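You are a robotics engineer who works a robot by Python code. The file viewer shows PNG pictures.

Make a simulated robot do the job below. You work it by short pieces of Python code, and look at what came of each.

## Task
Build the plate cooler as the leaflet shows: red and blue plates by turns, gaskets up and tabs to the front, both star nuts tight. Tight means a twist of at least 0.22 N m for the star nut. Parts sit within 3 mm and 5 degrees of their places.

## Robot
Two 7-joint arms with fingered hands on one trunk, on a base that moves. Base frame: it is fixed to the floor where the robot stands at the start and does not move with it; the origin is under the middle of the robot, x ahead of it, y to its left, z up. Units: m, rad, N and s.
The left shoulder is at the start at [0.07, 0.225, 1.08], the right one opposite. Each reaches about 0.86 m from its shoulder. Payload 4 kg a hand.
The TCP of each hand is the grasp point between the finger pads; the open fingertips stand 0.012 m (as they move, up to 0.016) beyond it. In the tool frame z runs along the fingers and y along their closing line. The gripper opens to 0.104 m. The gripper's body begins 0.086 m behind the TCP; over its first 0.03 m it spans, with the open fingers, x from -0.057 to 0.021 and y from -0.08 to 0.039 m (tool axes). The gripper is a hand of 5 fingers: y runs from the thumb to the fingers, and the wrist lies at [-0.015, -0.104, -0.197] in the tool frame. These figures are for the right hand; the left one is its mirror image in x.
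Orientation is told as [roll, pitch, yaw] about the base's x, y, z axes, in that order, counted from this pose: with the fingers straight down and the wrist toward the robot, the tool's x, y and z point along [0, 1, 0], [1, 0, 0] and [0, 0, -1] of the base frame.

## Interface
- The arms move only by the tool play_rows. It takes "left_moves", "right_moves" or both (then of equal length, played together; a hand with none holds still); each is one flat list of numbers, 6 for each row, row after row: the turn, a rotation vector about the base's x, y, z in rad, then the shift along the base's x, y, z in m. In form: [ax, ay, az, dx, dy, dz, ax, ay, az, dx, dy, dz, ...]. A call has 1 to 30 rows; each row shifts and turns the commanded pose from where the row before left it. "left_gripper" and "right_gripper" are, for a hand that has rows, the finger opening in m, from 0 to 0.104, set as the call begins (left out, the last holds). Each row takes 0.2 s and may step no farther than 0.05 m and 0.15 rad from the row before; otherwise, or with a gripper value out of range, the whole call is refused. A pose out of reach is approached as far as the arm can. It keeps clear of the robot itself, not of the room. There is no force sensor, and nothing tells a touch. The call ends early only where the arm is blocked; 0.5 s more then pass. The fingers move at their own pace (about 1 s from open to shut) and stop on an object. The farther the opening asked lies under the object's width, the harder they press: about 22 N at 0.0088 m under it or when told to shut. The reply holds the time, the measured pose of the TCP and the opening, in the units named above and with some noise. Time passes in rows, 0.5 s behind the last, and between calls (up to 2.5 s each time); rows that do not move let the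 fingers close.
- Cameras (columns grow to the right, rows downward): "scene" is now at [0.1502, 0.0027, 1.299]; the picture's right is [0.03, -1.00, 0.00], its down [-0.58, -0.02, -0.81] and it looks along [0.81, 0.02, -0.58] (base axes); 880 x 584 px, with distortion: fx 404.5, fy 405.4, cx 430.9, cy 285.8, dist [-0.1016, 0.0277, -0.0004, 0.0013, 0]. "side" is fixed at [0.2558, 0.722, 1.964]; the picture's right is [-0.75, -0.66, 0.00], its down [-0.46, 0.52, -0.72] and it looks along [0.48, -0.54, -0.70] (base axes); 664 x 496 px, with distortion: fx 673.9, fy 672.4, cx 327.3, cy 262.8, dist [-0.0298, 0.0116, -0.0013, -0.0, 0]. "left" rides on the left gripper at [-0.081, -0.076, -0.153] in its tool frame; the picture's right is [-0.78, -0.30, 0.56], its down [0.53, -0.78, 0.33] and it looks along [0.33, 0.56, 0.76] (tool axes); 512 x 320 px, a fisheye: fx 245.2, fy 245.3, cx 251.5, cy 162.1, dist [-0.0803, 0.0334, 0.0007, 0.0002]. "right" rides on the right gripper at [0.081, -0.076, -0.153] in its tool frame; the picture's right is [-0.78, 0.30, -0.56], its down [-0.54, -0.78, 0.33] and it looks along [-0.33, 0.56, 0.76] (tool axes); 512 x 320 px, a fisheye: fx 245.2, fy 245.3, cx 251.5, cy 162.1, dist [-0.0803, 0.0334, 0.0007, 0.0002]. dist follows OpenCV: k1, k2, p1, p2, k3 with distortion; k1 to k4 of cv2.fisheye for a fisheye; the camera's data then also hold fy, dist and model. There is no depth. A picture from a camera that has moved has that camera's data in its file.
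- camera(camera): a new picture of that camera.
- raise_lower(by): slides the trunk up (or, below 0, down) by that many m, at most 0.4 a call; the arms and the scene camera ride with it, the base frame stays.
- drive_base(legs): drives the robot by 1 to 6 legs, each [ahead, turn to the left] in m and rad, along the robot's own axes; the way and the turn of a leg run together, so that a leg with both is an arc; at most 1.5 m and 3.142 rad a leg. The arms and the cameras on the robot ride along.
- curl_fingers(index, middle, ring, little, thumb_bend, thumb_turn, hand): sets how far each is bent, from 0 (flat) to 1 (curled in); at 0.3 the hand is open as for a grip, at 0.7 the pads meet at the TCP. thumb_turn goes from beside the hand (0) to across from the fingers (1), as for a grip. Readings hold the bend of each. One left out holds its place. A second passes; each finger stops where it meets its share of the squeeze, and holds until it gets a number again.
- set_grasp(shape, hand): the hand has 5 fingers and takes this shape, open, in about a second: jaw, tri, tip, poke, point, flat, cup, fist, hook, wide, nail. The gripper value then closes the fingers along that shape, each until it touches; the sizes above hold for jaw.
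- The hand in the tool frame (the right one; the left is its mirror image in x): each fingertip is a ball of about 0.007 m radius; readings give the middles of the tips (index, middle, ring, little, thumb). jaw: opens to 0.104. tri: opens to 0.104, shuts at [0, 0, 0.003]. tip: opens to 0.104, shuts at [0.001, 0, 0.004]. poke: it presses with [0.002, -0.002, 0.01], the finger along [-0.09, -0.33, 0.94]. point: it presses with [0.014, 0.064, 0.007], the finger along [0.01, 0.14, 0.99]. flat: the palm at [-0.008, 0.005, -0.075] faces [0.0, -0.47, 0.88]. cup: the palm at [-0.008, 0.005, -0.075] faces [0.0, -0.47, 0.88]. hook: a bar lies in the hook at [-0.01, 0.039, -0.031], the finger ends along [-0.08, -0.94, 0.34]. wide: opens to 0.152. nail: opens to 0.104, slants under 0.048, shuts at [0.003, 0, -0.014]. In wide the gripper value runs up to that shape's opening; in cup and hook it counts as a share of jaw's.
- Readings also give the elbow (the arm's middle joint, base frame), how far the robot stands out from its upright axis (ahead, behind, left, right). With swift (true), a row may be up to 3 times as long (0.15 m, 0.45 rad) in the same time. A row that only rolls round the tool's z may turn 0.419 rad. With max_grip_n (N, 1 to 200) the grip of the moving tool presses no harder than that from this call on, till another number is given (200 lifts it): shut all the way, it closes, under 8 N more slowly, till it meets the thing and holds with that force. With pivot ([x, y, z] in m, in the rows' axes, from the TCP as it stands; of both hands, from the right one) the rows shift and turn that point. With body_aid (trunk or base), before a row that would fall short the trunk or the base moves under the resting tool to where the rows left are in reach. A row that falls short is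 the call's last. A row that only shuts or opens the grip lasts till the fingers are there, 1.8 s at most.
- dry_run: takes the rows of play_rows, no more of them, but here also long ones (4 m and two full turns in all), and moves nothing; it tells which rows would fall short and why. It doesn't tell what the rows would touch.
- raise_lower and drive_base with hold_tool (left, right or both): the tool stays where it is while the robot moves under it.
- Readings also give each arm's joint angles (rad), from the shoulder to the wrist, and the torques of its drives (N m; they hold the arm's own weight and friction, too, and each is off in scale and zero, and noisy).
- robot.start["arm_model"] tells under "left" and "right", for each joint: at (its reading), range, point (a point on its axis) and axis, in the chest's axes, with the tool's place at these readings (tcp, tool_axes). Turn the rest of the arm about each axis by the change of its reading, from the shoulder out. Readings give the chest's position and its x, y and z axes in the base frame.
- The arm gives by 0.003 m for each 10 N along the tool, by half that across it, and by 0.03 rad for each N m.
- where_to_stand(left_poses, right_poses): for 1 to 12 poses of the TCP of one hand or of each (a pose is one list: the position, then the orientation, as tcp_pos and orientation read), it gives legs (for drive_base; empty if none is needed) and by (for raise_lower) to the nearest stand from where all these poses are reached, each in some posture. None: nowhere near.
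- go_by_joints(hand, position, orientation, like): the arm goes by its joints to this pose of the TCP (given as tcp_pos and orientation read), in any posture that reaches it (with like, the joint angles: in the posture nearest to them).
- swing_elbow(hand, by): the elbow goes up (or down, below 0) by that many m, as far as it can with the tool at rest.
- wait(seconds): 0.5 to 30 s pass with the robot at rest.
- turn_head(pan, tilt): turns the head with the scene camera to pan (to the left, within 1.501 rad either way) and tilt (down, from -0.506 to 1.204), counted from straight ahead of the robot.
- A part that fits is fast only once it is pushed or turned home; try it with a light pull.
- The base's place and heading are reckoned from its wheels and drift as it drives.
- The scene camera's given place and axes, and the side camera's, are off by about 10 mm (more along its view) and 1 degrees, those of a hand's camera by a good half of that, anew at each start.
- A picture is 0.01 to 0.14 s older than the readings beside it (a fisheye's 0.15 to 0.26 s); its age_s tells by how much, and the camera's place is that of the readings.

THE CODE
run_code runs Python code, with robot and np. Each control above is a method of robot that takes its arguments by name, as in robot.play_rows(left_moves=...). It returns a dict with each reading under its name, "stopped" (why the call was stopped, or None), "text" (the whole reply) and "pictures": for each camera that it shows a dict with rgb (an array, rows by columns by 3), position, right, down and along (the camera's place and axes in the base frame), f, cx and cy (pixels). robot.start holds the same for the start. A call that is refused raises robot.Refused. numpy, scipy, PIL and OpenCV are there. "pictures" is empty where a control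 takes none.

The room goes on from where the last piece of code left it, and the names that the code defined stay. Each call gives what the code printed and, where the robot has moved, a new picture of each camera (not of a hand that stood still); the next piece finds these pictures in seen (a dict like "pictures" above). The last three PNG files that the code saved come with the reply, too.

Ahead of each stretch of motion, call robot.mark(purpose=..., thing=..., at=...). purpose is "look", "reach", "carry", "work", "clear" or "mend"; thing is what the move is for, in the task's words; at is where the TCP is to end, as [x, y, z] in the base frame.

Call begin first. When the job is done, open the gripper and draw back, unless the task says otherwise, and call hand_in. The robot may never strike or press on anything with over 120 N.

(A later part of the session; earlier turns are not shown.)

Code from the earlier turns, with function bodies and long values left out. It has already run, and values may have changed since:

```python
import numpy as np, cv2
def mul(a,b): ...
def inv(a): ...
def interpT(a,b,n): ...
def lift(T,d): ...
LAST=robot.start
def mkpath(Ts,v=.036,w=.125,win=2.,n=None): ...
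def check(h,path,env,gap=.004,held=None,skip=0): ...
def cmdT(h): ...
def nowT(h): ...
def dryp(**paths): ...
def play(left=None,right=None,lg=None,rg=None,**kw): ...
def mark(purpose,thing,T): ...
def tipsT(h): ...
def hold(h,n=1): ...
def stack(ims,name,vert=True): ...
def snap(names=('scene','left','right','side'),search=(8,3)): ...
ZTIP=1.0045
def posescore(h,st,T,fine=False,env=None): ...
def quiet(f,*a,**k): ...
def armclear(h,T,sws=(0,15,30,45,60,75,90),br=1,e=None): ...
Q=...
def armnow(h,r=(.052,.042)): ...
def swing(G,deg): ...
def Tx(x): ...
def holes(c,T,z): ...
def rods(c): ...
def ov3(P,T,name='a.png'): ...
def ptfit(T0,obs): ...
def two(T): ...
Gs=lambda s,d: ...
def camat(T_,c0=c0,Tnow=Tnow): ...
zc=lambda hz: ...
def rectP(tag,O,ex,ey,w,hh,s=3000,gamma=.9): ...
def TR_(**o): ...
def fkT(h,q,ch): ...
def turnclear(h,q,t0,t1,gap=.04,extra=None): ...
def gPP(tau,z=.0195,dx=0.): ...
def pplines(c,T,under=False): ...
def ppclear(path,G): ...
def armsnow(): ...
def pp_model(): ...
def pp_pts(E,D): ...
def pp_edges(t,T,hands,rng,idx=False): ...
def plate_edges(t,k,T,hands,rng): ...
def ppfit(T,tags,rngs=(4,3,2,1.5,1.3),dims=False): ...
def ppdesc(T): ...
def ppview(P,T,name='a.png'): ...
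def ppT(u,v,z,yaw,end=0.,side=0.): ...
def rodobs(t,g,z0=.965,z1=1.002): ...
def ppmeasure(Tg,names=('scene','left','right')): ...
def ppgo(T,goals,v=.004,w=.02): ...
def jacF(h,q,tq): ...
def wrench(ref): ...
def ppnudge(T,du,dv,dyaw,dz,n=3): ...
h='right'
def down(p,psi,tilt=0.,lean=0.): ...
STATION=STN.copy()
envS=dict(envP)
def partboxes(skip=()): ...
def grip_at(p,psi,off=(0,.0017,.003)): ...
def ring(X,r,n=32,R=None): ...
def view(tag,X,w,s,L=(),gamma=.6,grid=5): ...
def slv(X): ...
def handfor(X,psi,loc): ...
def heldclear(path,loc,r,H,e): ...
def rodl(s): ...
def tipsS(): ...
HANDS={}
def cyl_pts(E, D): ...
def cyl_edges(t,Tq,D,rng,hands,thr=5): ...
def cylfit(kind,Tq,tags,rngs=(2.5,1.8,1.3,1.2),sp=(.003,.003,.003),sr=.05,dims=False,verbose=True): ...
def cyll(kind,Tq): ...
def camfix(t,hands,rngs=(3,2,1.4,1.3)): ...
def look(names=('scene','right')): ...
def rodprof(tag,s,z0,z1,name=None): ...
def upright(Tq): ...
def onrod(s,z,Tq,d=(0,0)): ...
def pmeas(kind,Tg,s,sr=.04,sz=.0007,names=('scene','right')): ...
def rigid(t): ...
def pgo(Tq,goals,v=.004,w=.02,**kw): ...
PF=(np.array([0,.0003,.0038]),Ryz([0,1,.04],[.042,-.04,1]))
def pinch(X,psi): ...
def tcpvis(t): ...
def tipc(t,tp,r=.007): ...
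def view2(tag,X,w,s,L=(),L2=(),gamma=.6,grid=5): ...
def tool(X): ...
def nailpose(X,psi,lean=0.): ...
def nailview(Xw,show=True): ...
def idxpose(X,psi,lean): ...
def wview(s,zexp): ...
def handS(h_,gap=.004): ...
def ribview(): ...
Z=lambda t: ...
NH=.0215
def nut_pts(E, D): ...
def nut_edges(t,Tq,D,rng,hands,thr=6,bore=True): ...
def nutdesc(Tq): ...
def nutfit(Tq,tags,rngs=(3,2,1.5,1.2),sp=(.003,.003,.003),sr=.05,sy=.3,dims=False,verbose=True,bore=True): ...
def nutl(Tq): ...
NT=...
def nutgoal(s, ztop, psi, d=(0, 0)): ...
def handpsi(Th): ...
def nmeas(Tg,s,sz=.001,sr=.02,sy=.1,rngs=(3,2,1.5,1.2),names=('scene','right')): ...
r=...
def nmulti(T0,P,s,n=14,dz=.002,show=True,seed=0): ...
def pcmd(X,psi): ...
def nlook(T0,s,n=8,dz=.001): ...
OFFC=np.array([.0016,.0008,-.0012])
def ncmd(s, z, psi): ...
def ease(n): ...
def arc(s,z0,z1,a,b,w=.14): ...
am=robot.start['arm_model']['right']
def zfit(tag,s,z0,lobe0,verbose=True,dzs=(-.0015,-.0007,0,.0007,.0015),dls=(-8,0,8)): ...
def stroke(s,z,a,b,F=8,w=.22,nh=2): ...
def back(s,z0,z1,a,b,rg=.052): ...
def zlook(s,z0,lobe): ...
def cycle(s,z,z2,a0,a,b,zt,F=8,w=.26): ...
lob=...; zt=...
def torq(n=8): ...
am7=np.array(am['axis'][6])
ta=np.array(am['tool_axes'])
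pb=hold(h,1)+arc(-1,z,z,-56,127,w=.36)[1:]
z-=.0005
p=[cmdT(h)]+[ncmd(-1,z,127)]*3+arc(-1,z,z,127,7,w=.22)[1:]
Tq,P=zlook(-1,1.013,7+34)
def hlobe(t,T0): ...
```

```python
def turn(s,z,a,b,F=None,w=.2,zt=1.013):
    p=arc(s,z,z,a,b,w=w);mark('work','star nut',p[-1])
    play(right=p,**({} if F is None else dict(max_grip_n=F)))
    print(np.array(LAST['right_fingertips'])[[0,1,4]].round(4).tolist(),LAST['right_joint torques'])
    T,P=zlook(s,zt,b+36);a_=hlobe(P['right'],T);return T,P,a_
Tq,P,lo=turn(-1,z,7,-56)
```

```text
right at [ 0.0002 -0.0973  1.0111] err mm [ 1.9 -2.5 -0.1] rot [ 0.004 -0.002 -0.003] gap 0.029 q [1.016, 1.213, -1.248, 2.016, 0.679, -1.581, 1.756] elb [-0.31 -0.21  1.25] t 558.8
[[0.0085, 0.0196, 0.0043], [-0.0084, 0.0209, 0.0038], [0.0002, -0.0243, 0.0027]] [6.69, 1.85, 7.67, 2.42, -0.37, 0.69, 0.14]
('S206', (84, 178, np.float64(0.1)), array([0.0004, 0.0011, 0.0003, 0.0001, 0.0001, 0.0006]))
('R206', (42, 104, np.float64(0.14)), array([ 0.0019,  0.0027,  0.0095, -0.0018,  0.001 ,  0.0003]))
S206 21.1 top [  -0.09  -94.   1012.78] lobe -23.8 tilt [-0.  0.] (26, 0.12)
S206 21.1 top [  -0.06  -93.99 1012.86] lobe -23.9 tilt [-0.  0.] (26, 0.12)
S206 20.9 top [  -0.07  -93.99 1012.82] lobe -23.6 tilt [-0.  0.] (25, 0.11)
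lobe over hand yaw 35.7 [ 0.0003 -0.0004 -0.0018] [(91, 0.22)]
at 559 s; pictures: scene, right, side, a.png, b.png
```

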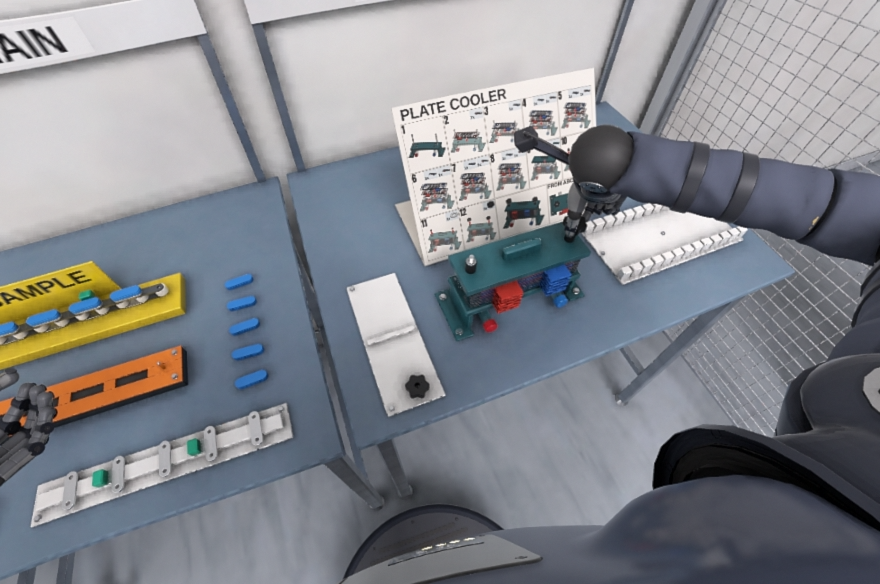

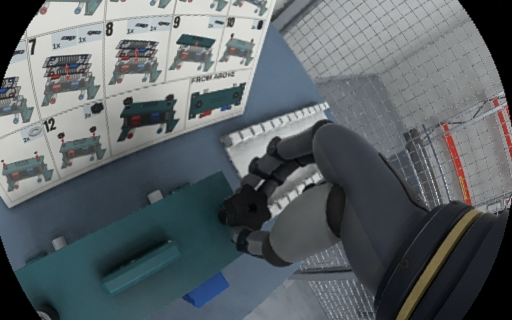

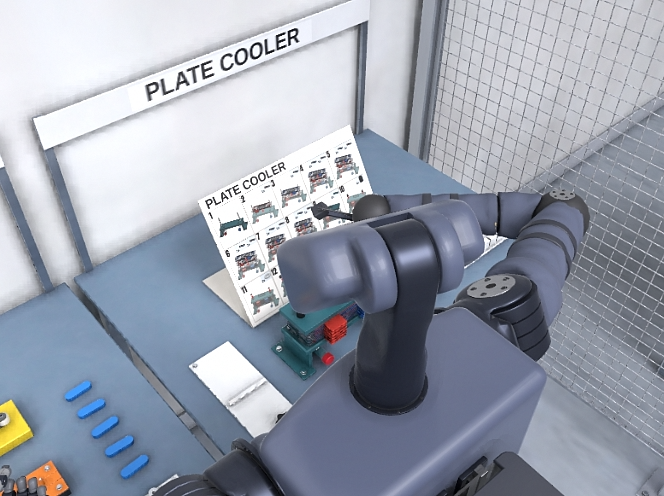

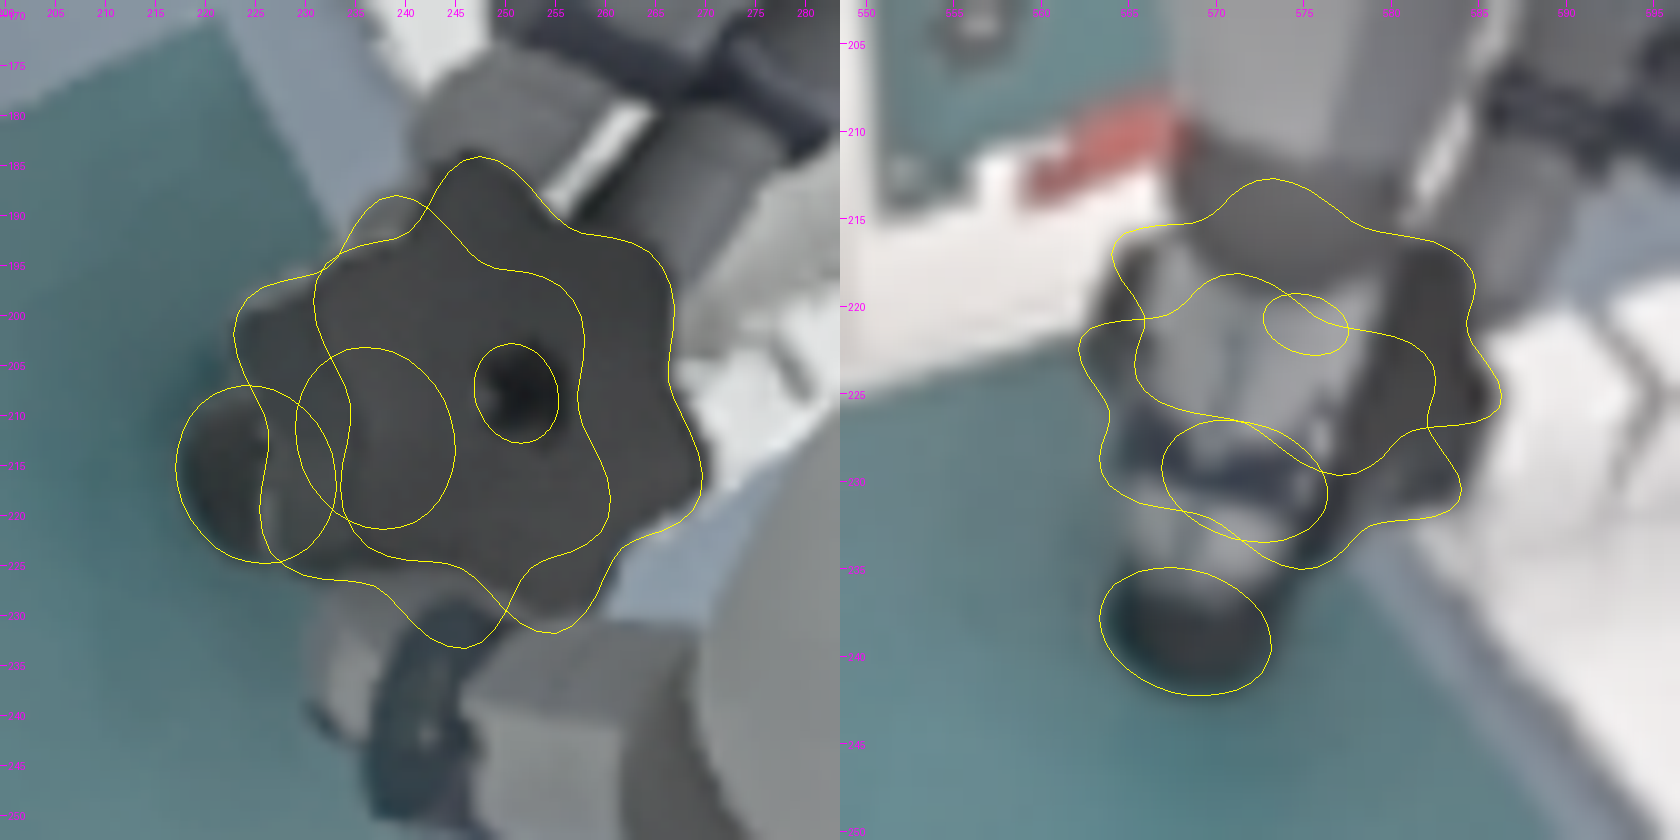

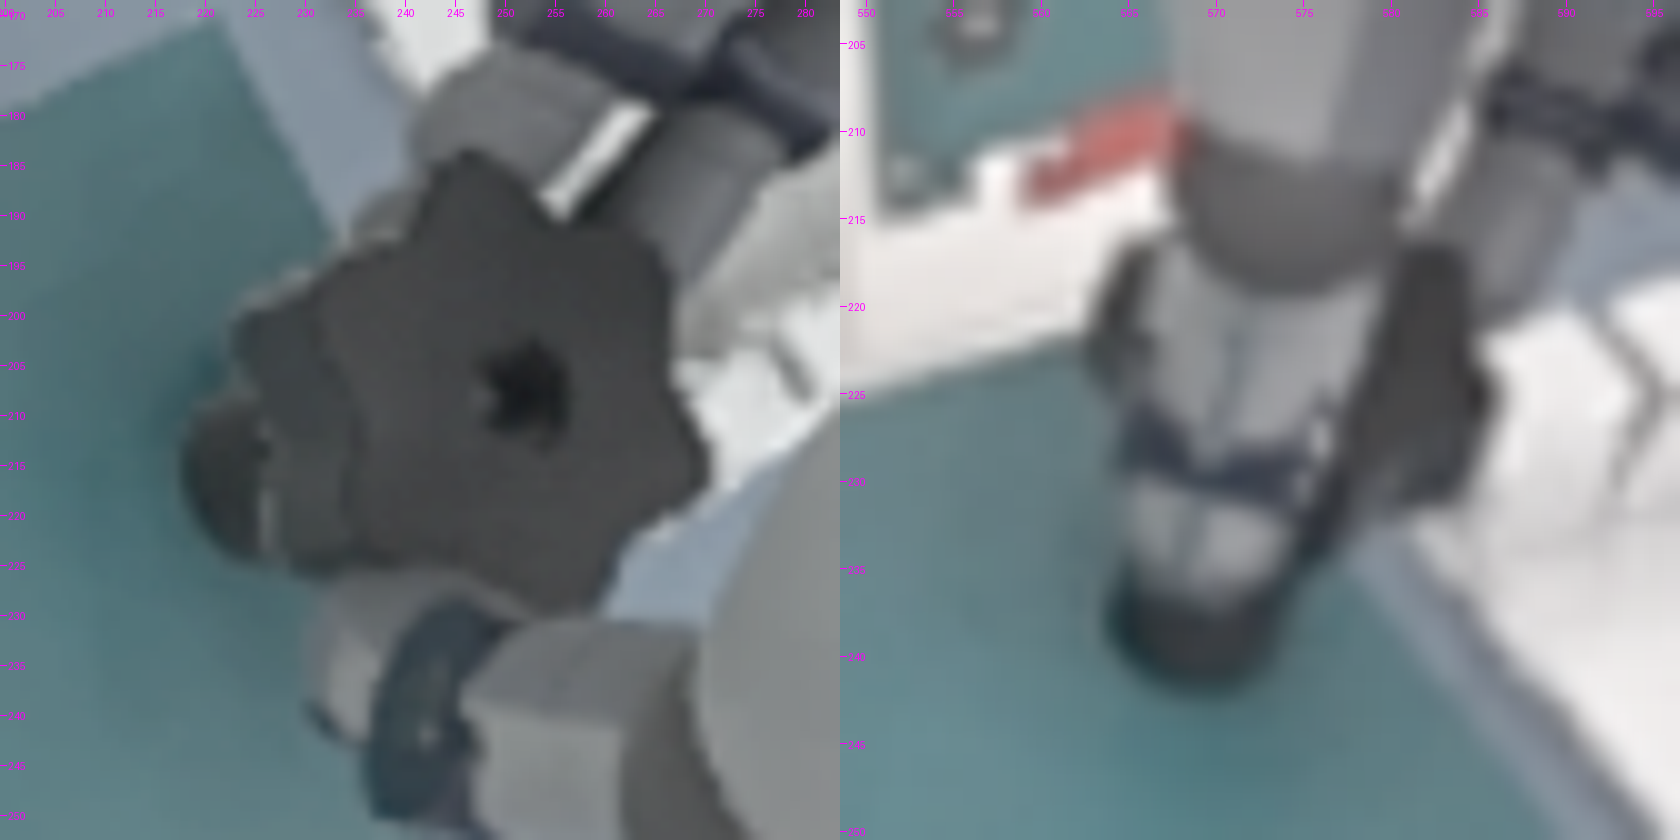

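```python
ZR=z
print(NT['nN'][0],nutdesc(NT['nN']))
Tn=nutfit(NT['nN'],[P['scene']],rngs=(2,1.5,1.2),sp=(.002,.002,.0001),sr=.002)
for ps in (-20,40,100):
    T=pinch(np.r_[NT['nN'][0][:2],0.8625],ps)
    print(ps,posescore(h,STATION,T).round(2));print(armclear(h,T))
for ps in (128,100,40,0,-56):
    T=ncmd(1,1.009,ps);print('rod',ps,posescore(h,STATION,T).round(2)[1])
print([e if isinstance(e,str) else (e[0] if isinstance(e[0],str) else '?') for e in envS])
```

```text
[-0.1162  0.2288  0.8705] top [-116.2  228.8  870.5] lobe 10.1 tilt [0. 0.]
top [-116.1   228.76  870.49] lobe 9.9 tilt [-0. -0.] ['S206'] [(72, 0.1)] 
-20 [[-0.02  0.07  0.18  0.08 -0.03 -0.15 -0.27 -0.17 -0.05  0.06]
 [-0.02  0.07  0.2   0.25  0.21  0.18  0.17  0.17  0.2   0.24]]
[(0, 0.161, 'tray', 0.38), (15, 0.161, 'tray', 0.43), (30, 0.161, 'tray', 0.32), (45, 0.16, 'tray', 0.24), (60, 0.16, 'tray', 0.19), (75, 0.141, 'tabB', 0.18), (90, 0.14, 'tabB', 0.21)]
40 [[-0.02 -0.   -0.09 -0.02 -0.01 -0.03 -0.06 -0.1  -0.14 -0.19]
 [ 0.17  0.33  0.34  0.34  0.34  0.34  0.34  0.34  0.34  0.34]]
[(0, 0.145, 'tabR', 0.35), (15, 0.145, 'tabR', 0.35), (30, 0.145, 'tabR', 0.35), (45, 0.145, 'tabR', 0.35), (60, 0.145, 'tabR', 0.35), (75, 0.144, 'tabR', 0.35), (90, 0.142, 'tabR', 0.35)]
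100 [[0.23 0.35 0.47 0.59 0.63 0.63 0.63 0.63 0.63 0.63]
 [0.23 0.35 0.47 0.59 0.63 0.63 0.63 0.63 0.63 0.63]]
[(0, 0.059, 'rodL', 0.14), (15, 0.059, 'rodL', 0.29), (30, 0.059, 'rodL', 0.47), (45, 0.059, 'rodL', 0.64), (60, 0.059, 'rodL', 0.64), (75, 0.059, 'rodL', 0.64), (90, 0.059, 'rodL', 0.64)]
rod 128 [-0.38 -0.27 -0.15 -0.04  0.08  0.2   0.32  0.43  0.54  0.61]
rod 100 [-0.15 -0.03  0.09  0.22  0.35  0.48  0.61  0.74  0.79  0.63]
rod 40 [0.22 0.32 0.43 0.45 0.45 0.45 0.45 0.45 0.45 0.45]
rod 0 [0.23 0.26 0.3  0.3  0.3  0.3  0.3  0.3  0.3  0.3 ]
rod -56 [-0.06 -0.14 -0.19 -0.21 -0.2  -0.16 -0.1  -0.01  0.09  0.2 ]
['table', 'wall', 'fence', 'sign', 'postR', 'postL', 'leaf', 'stand', 'rodL', 'rodR', 'nozL', 'nozR', 'tray', 'rack', 'nbr', 'fpost', 'stack', 'tabR', 'tabB', 'fpost2', 'ppl', 'handle', 'rib', 'slvL', 'slvR', 'wshR', 'wshL']
at 559 s; pictures: none, as the robot has not moved
```

```python
XN=np.r_[NT['nN'][0][:2],0.8625]
G2=pinch(XN-np.array([.0016,.0008,-.0015]),40)
a=cmdT(h)
W=[a,lift(a,.045),down(np.array([-.035,.06,1.075]),-5),(G2[0]+[.01,-.015,.11],down(G2[0],35)[1]),lift(G2,.035),G2]
p=hold(h,1)+mkpath(W,v=.04,w=.13,win=2.)[1:]
print(len(p),dryp(right=p))
print(check(h,p,envS,gap=.052))
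for x in p: print(x[0].round(4),round(handpsi(x)))
```

```text
23 every row is in reach
((np.float64(0.0073), 'tray', 22), (9, None, 0))
[-0.0017 -0.0948  1.0112] -56
[-0.0017 -0.0948  1.0112] -56
[ 0.0042 -0.0889  1.0171] -56
[ 0.0202 -0.0729  1.0331] -56
[ 0.0341 -0.0526  1.0503] -54
[ 0.0329 -0.0354  1.0586] -49
[ 0.0222 -0.0202  1.0613] -42
[ 0.0114 -0.005   1.0639] -35
[0.0005 0.0102 1.0665] -28
[-0.0103  0.0254  1.0691] -21
[-0.0212  0.0406  1.0717] -14
[-0.0323  0.0576  1.0713] -7
[-0.0445  0.0799  1.062 ] 0
[-0.0573  0.1066  1.0454] 7
[-0.0703  0.1336  1.0282] 14
[-0.0832  0.1606  1.011 ] 21
[-0.096   0.1875  0.9938] 28
[-0.1021  0.2125  0.9727] 34
[-0.0975  0.2344  0.9454] 37
[-0.0908  0.2502  0.9159] 39
[-0.0981  0.2474  0.8901] 40
[-0.1124  0.2337  0.8737] 40
[-0.1182  0.2278  0.8678] 40
at 559 s; pictures: scene, side
```

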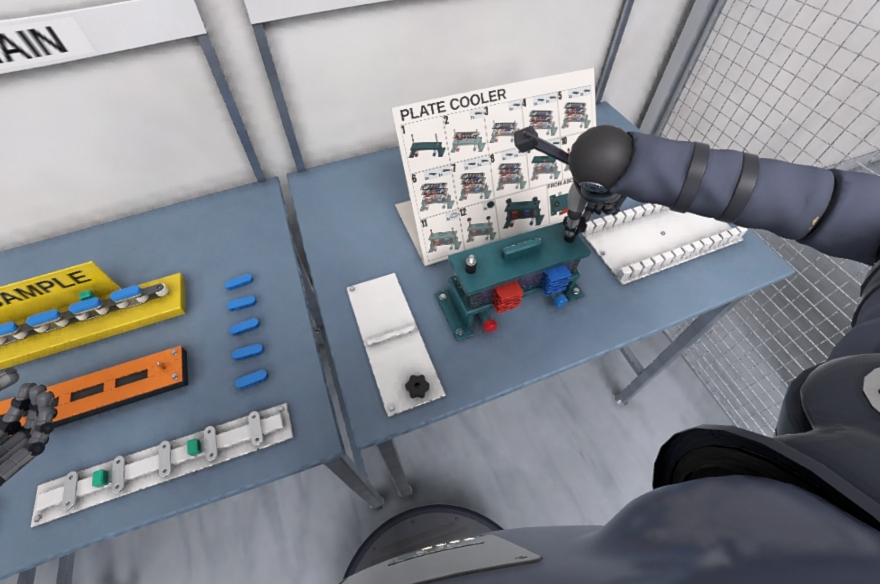

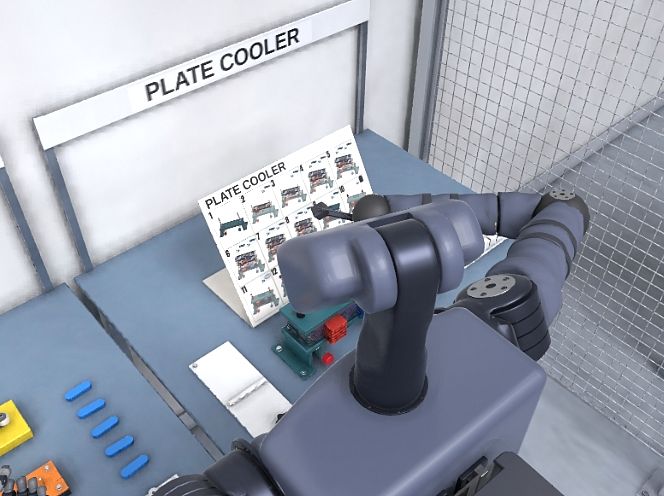

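```python
def up_(T,d): return (T[0]+np.array([0,0,d]),T[1])
W=[a,up_(a,.05),down(np.array([-.035,.06,1.075]),-5),(G2[0]+[.008,-.012,.115],down(G2[0],35)[1]),up_(G2,.05),G2]
p=hold(h,1)+mkpath(W,v=.04,w=.13,win=2.)[1:]
print(len(p),dryp(right=p))
print(check(h,p,envS,gap=.052))
for x in p: print(x[0].round(4),round(handpsi(x)))
```

```text
21 every row is in reach
((np.float64(0.0073), 'tray', 20), (9, None, 0))
[-0.0017 -0.0948  1.0112] -56
[-0.0017 -0.0948  1.0112] -56
[-0.0017 -0.0948  1.0216] -56
[-0.0024 -0.0917  1.0445] -55
[-0.0051 -0.0788  1.0614] -51
[-0.0097 -0.0577  1.0645] -44
[-0.0144 -0.0359  1.0664] -37
[-0.0191 -0.0141  1.0684] -29
[-0.0237  0.0077  1.0703] -22
[-0.0284  0.0294  1.0723] -15
[-0.0341  0.0519  1.0722] -8
[-0.0435  0.077   1.0641] -1
[-0.0566  0.1047  1.0486] 6
[-0.0701  0.1326  1.032 ] 14
[-0.0836  0.1606  1.0155] 21
[-0.0971  0.1885  0.9989] 28
[-0.1081  0.2106  0.9764] 34
[-0.1148  0.2227  0.9442] 38
[-0.1176  0.2268  0.9062] 40
[-0.1182  0.2278  0.8782] 40
[-0.1182  0.2278  0.8678] 40
at 559 s; pictures: scene, side
```

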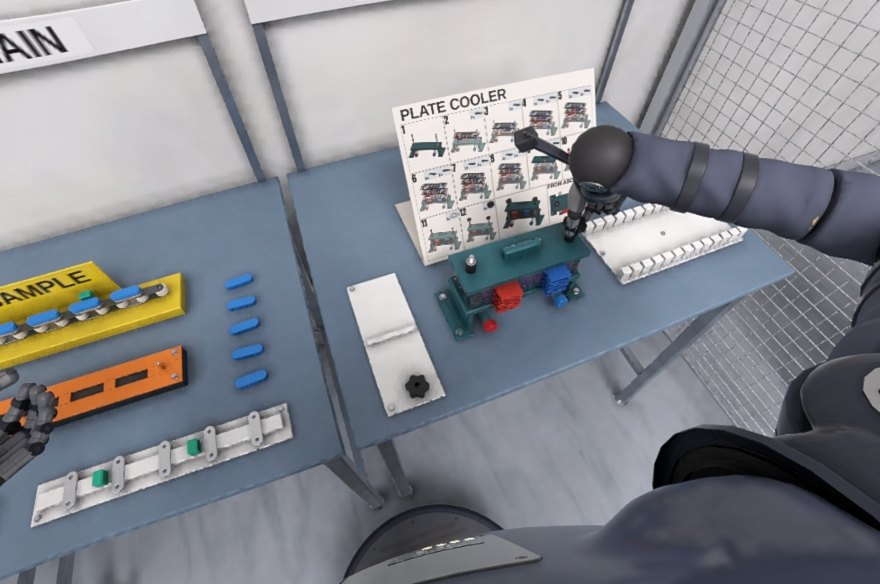

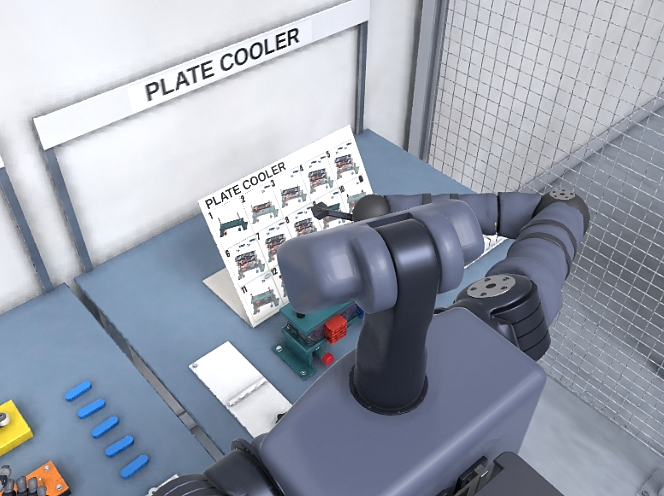

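```python
p=p[:-2]+[up_(G2,.017),up_(G2,.006),up_(G2,.001),G2]
mark('reach','star nut',G2)
play(right=p,rg=.054)
P=quiet(snap,('scene','right'));hs=[tipsS(),armnow(h)]
for t in P.values(): HANDS[t]=[hs[0]]
print(camfix(P['scene'],hs))
t=P['right']
Th=nutfit(NT['nN'],[t],rngs=(5,3,2,1.5,1.2),sp=(.004,.004,.002),sr=.01)
print('in hand',mul(inv(nowT(h)),Th)[0],'PF',mul(inv(PF),mul(inv(nowT(h)),Th))[0])
Ts=nutfit(NT['nN'],[P['scene']],rngs=(2,1.5,1.2),sp=(.002,.002,.0001),sr=.002)
X=NT['nN'][0]-[0,0,.008]
tl=[ring(x,.007) for x in tipsT(h)[[0,1,4]]]
stack([view(t,X,42,10,nutl(Th)+tl,.55),view(P['scene'],X,35,12,nutl(Ts)+tl,.55)],'a.png',False)
```

```text
right at [-0.1174  0.2297  0.8682] err mm [0.9 1.9 0.4] rot [-0.002  0.006 -0.003] gap 0.0538 q [0.742, 0.833, -1.595, 2.175, 0.176, -0.934, 0.92] elb [-0.26 -0.14  1.13] t 564.5
('S207', (102, 184, np.float64(0.11)), array([ 0.0003,  0.0005,  0.0003, -0.0002,  0.    ,  0.0004]))
top [-115.82  228.78  870.23] lobe 10.3 tilt [ 0.7 -0.4] ['R207'] [(111, 0.18)] 
in hand [-0.0018  0.0007 -0.0019] PF [-0.0016  0.0001 -0.0058]
top [-116.13  228.71  870.5 ] lobe 9.1 tilt [-0.  0.] ['S207'] [(34, 0.1)]
at 565 s; pictures: scene, right, side, a.png
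```

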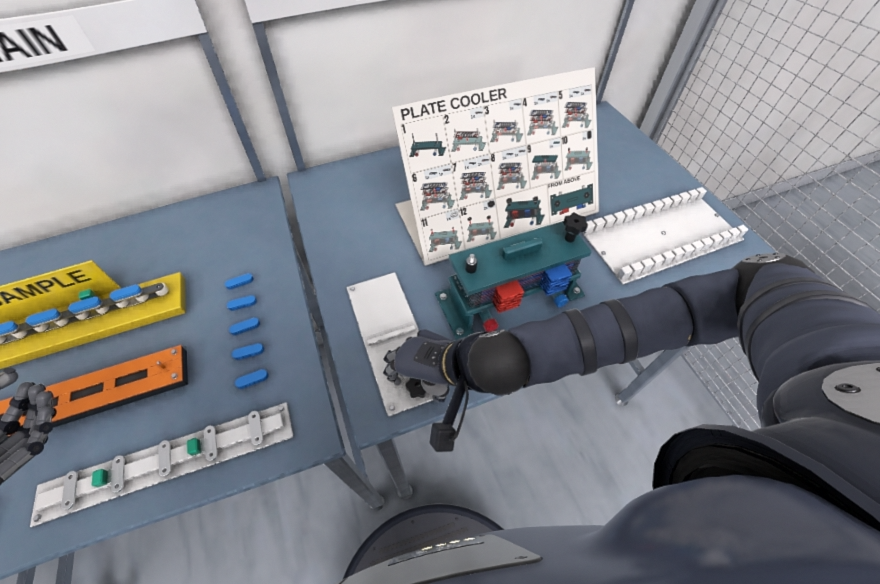

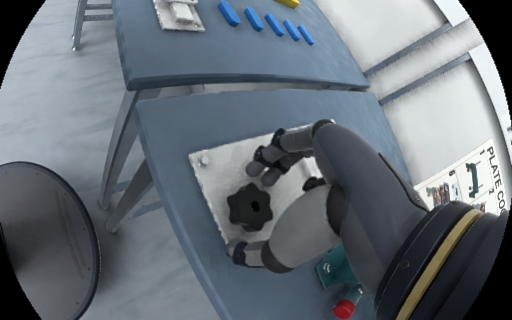

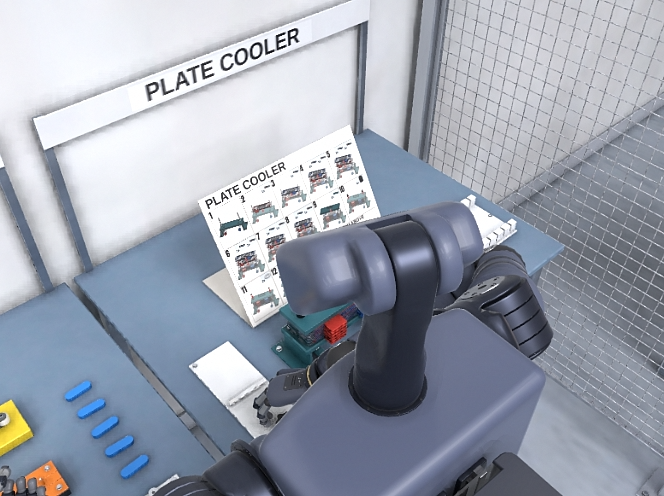

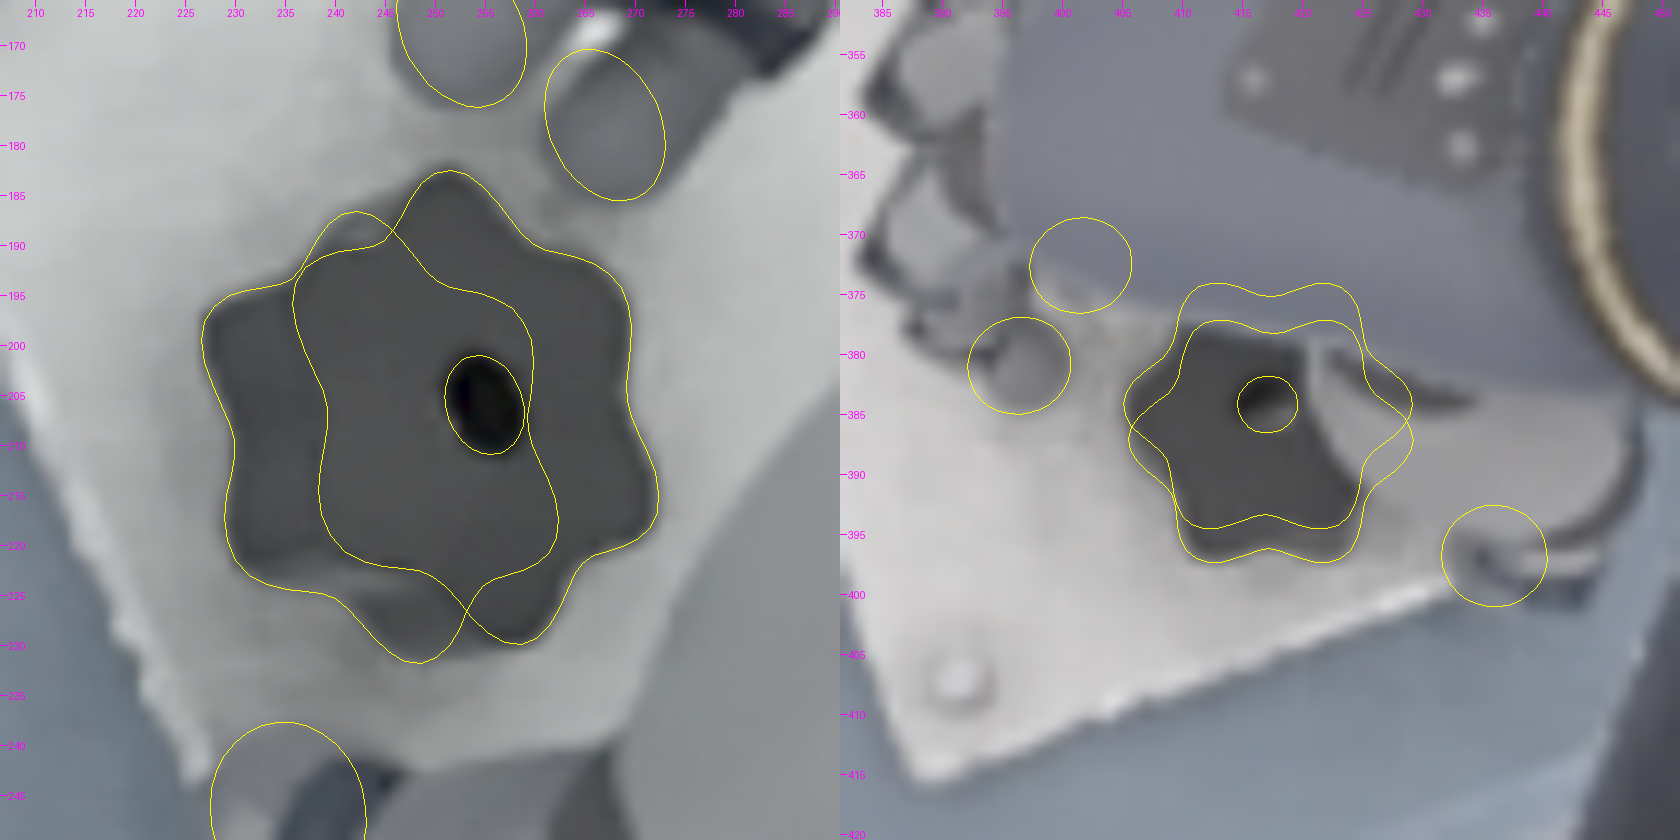

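```python
a=cmdT(h);G2b=(a[0]+a[1]@np.array([-.0014,0,0])+[0,0,-.0027],a[1])
mark('reach','star nut',G2b)
play(right=[a,interpT(a,G2b,2)[1] if False else ((a[0]+G2b[0])/2,a[1]),G2b],rg=.042,max_grip_n=4)
play(right=hold(h,3),rg=0,max_grip_n=4)
print(np.array(LAST['right_fingertips'])[[0,1,4]].round(4).tolist())
def inhand(T0,verbose=True):
    P=quiet(snap,('scene','right'));t=P['right'];HANDS[t]=[tipsS()]
    Th=nutfit(T0,[t],rngs=(4,3,2,1.5,1.2),sp=(.003,.003,.002),sr=.05)
    L_=mul(inv(nowT(h)),Th);print('in pinch frame',mul(inv(PF),L_)[0])
    X=Th[0]-[0,0,.008];stack([view(t,X,42,10,nutl(Th),.55),view(t,X,42,10,[],.55)],'a.png',False)
    return Th,L_,P
Th,NL,P=inhand(NT['nN'])
```

```text
right at [-0.116   0.2275  0.8636] err mm [ 1.4  0.7 -1.5] rot [-0.002  0.006 -0.003] gap 0.0409 q [0.738, 0.831, -1.595, 2.166, 0.173, -0.927, 0.92] elb [-0.26 -0.14  1.13] t 565.4
right at [-0.116   0.2274  0.8635] err mm [ 1.4  0.6 -1.6] rot [-0.002  0.006 -0.003] gap 0.0291 q [0.738, 0.831, -1.595, 2.164, 0.173, -0.927, 0.92] elb [-0.26 -0.14  1.13] t 566.9
[[0.0089, 0.0207, 0.0042], [-0.0083, 0.0204, 0.0034], [0.0004, -0.0235, 0.0022]]
top [-116.77  227.68  870.33] lobe 10.5 tilt [ 0.6 -1.7] ['R208'] [(99, 0.11)] 
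in pinch frame [ 0.0009 -0.0009 -0.0106]
at 567 s; pictures: scene, right, side, a.png
```

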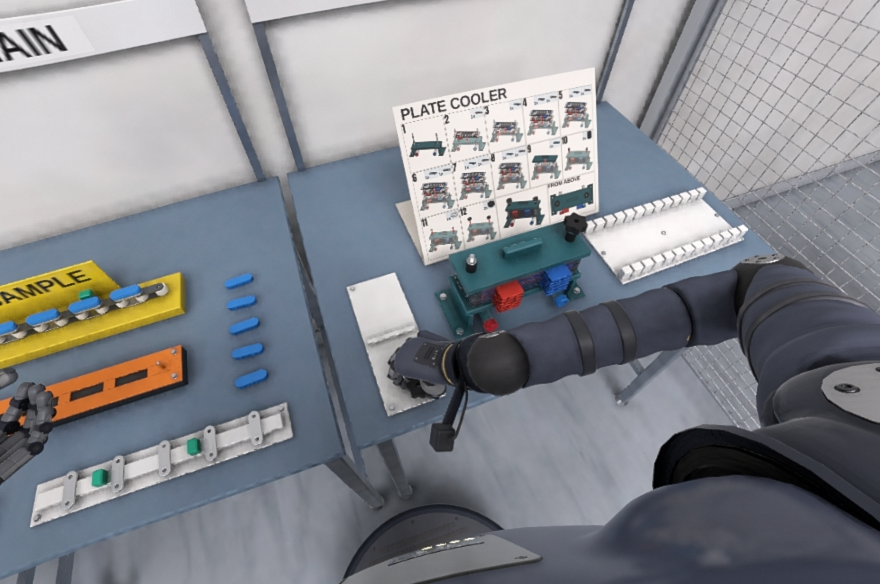

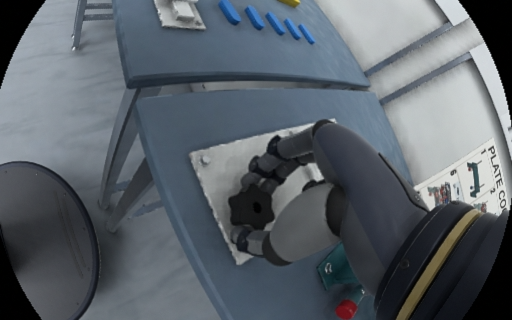

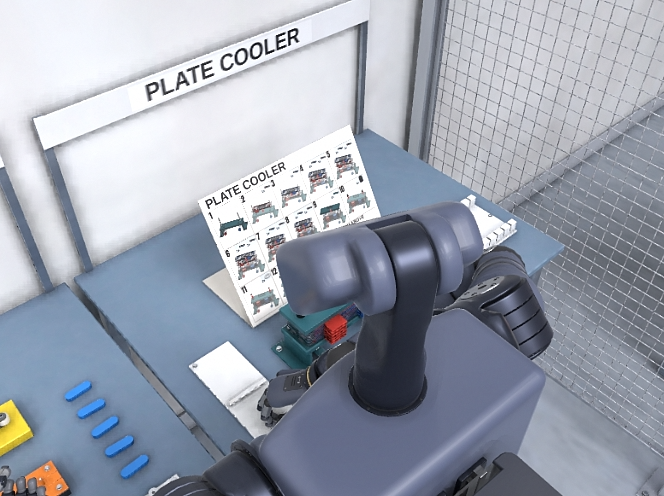

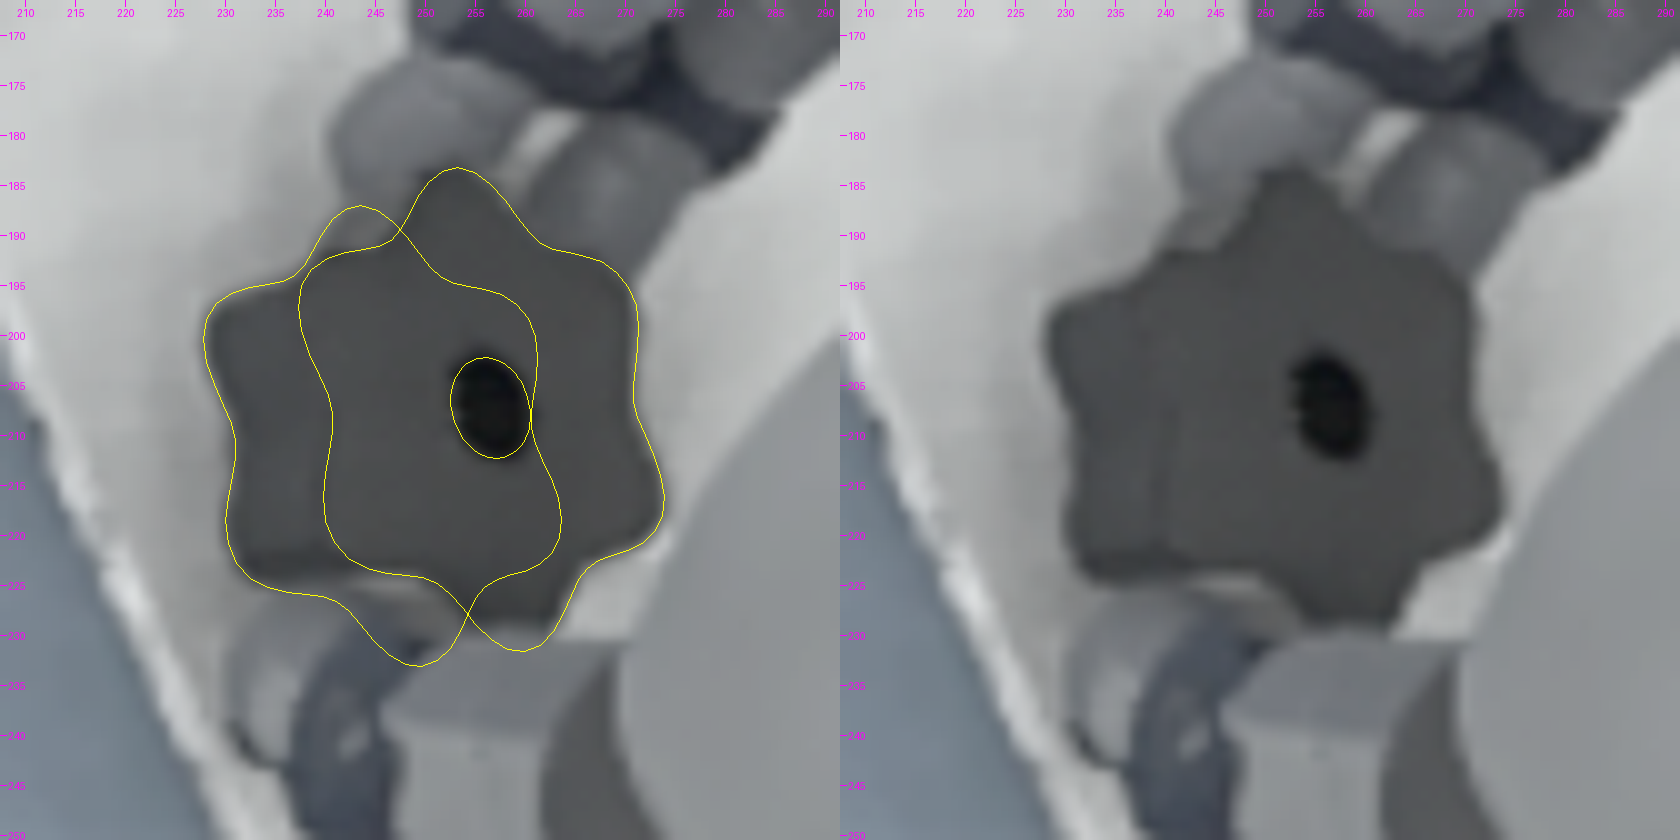

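```python
a=cmdT(h)
NLc=mul(inv(a),(NT['nN'][0]+[-.0003,-.0005,0],NT['nN'][1]))   # nut against the commanded pose
NOFF=10.1-handpsi(a);print(NOFF,NLc[0])
Hv=mul(nutgoal(1,ZTIP+NH+.006,125),inv(NLc))
W=[a,up_(a,.06),(np.array([-.085,.19,1.02]),pinch([0,0,0],72)[1]),up_((Hv[0]+[-.012,.014,0],pinch([0,0,0],118)[1]),.028),up_(Hv,.012),Hv]
pc=mkpath(W,v=.04,w=.14,win=2.)
print(len(pc),dryp(right=pc),check(h,pc,envS,gap=.029))
for x in pc: print(x[0].round(4),round(handpsi(x)),armclear(h,x)[3])
```

```text
-29.996095322699098 [ 0.0004  0.0019 -0.0053]
16 every row is in reach ((np.float64(0.0099), 'tray', 1), (9, None, 0))
[-0.1173  0.2268  0.8651] 40 (45, 0.145, 'tabR', 0.34)
[-0.1173  0.2268  0.8754] 40 (45, 0.15, 'tabR', 0.32)
[-0.1169  0.2262  0.9023] 41 (45, 0.165, 'tabR', 0.25)
[-0.1133  0.2221  0.9332] 44 (45, 0.176, 'tabR', 0.2)
[-0.1063  0.2142  0.9574] 51 (45, 0.178, 'tabR', 0.19)
[-0.0986  0.2055  0.9801] 59 (45, 0.179, 'rodL', 0.21)
[-0.0908  0.1966  1.0023] 66 (45, 0.184, 'rodL', 0.24)
[-0.0814  0.1859  1.0186] 74 (45, 0.182, 'tabB', 0.31)
[-0.0699  0.1728  1.0271] 82 (45, 0.177, 'tabB', 0.39)
[-0.0577  0.159   1.0329] 89 (45, 0.173, 'tabB', 0.44)
[-0.0455  0.1451  1.0386] 97 (45, 0.168, 'tabB', 0.37)
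[-0.0332  0.1312  1.0444] 104 (45, 0.16, 'rodR', 0.29)
[-0.021   0.1173  1.0497] 112 (45, 0.156, 'rodR', 0.2)
[-0.0089  0.1034  1.046 ] 119 (45, 0.149, 'rodR', 0.12)
[-0.0013  0.0946  1.0341] 124 (45, 0.141, 'rodR', 0.08)
[0.0005 0.0925 1.0266] 125 (45, 0.136, 'rodR', 0.07)
at 567 s; pictures: scene, side
```

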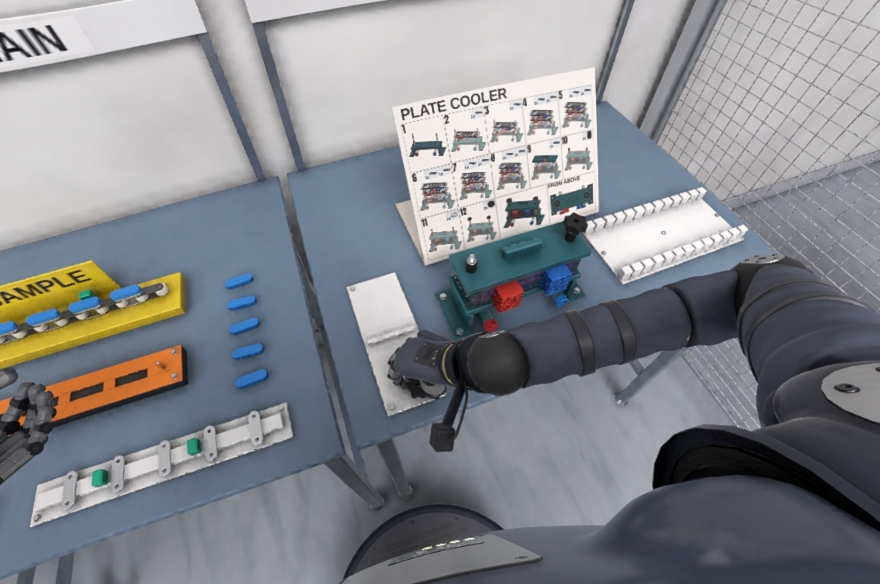

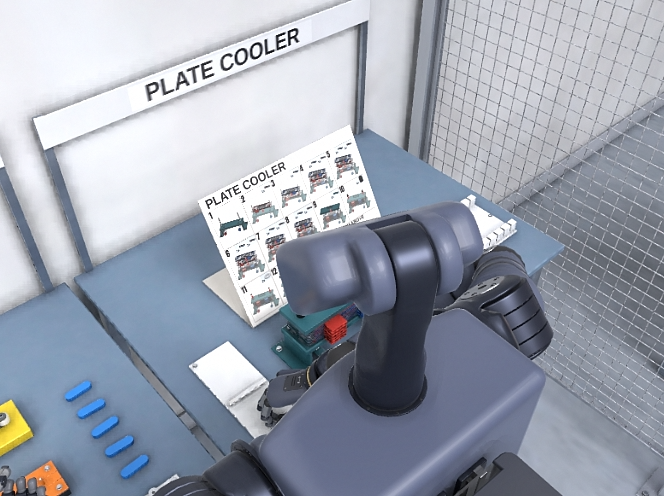

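```python
Hv=mul(nutgoal(1,ZTIP+NH+.006,80),inv(NL));Hv=(Hv[0]-OFFC,Hv[1]);print(Hv[0],handpsi(Hv))
mark('carry','star nut',Hv)
play(right=[a,up_(a,.006),up_(a,.018),up_(a,.028)])
print(np.array(LAST['right_fingertips'])[[0,1,4]].round(4).tolist())
Th,NL2,P=inhand(mul(nowT(h),NL))
```

```text
[-0.0016  0.0929  1.0264] 79.49087635486977
right at [-0.1163  0.2278  0.8929] err mm [ 1.   1.1 -0.2] rot [-0.002  0.006 -0.003] gap 0.0287 q [0.777, 0.853, -1.574, 2.238, 0.236, -0.983, 0.901] elb [-0.26 -0.15  1.14] t 567.8
[[0.0089, 0.0207, 0.0042], [-0.0083, 0.0204, 0.0034], [0.0004, -0.0235, 0.0022]]
top [-116.82  226.39  895.12] lobe 10.2 tilt [ 0.8 -2. ] ['R209'] [(92, 0.12)] 
in pinch frame [-0.0006 -0.0018 -0.006 ]
at 568 s; pictures: scene, right, side, a.png
```

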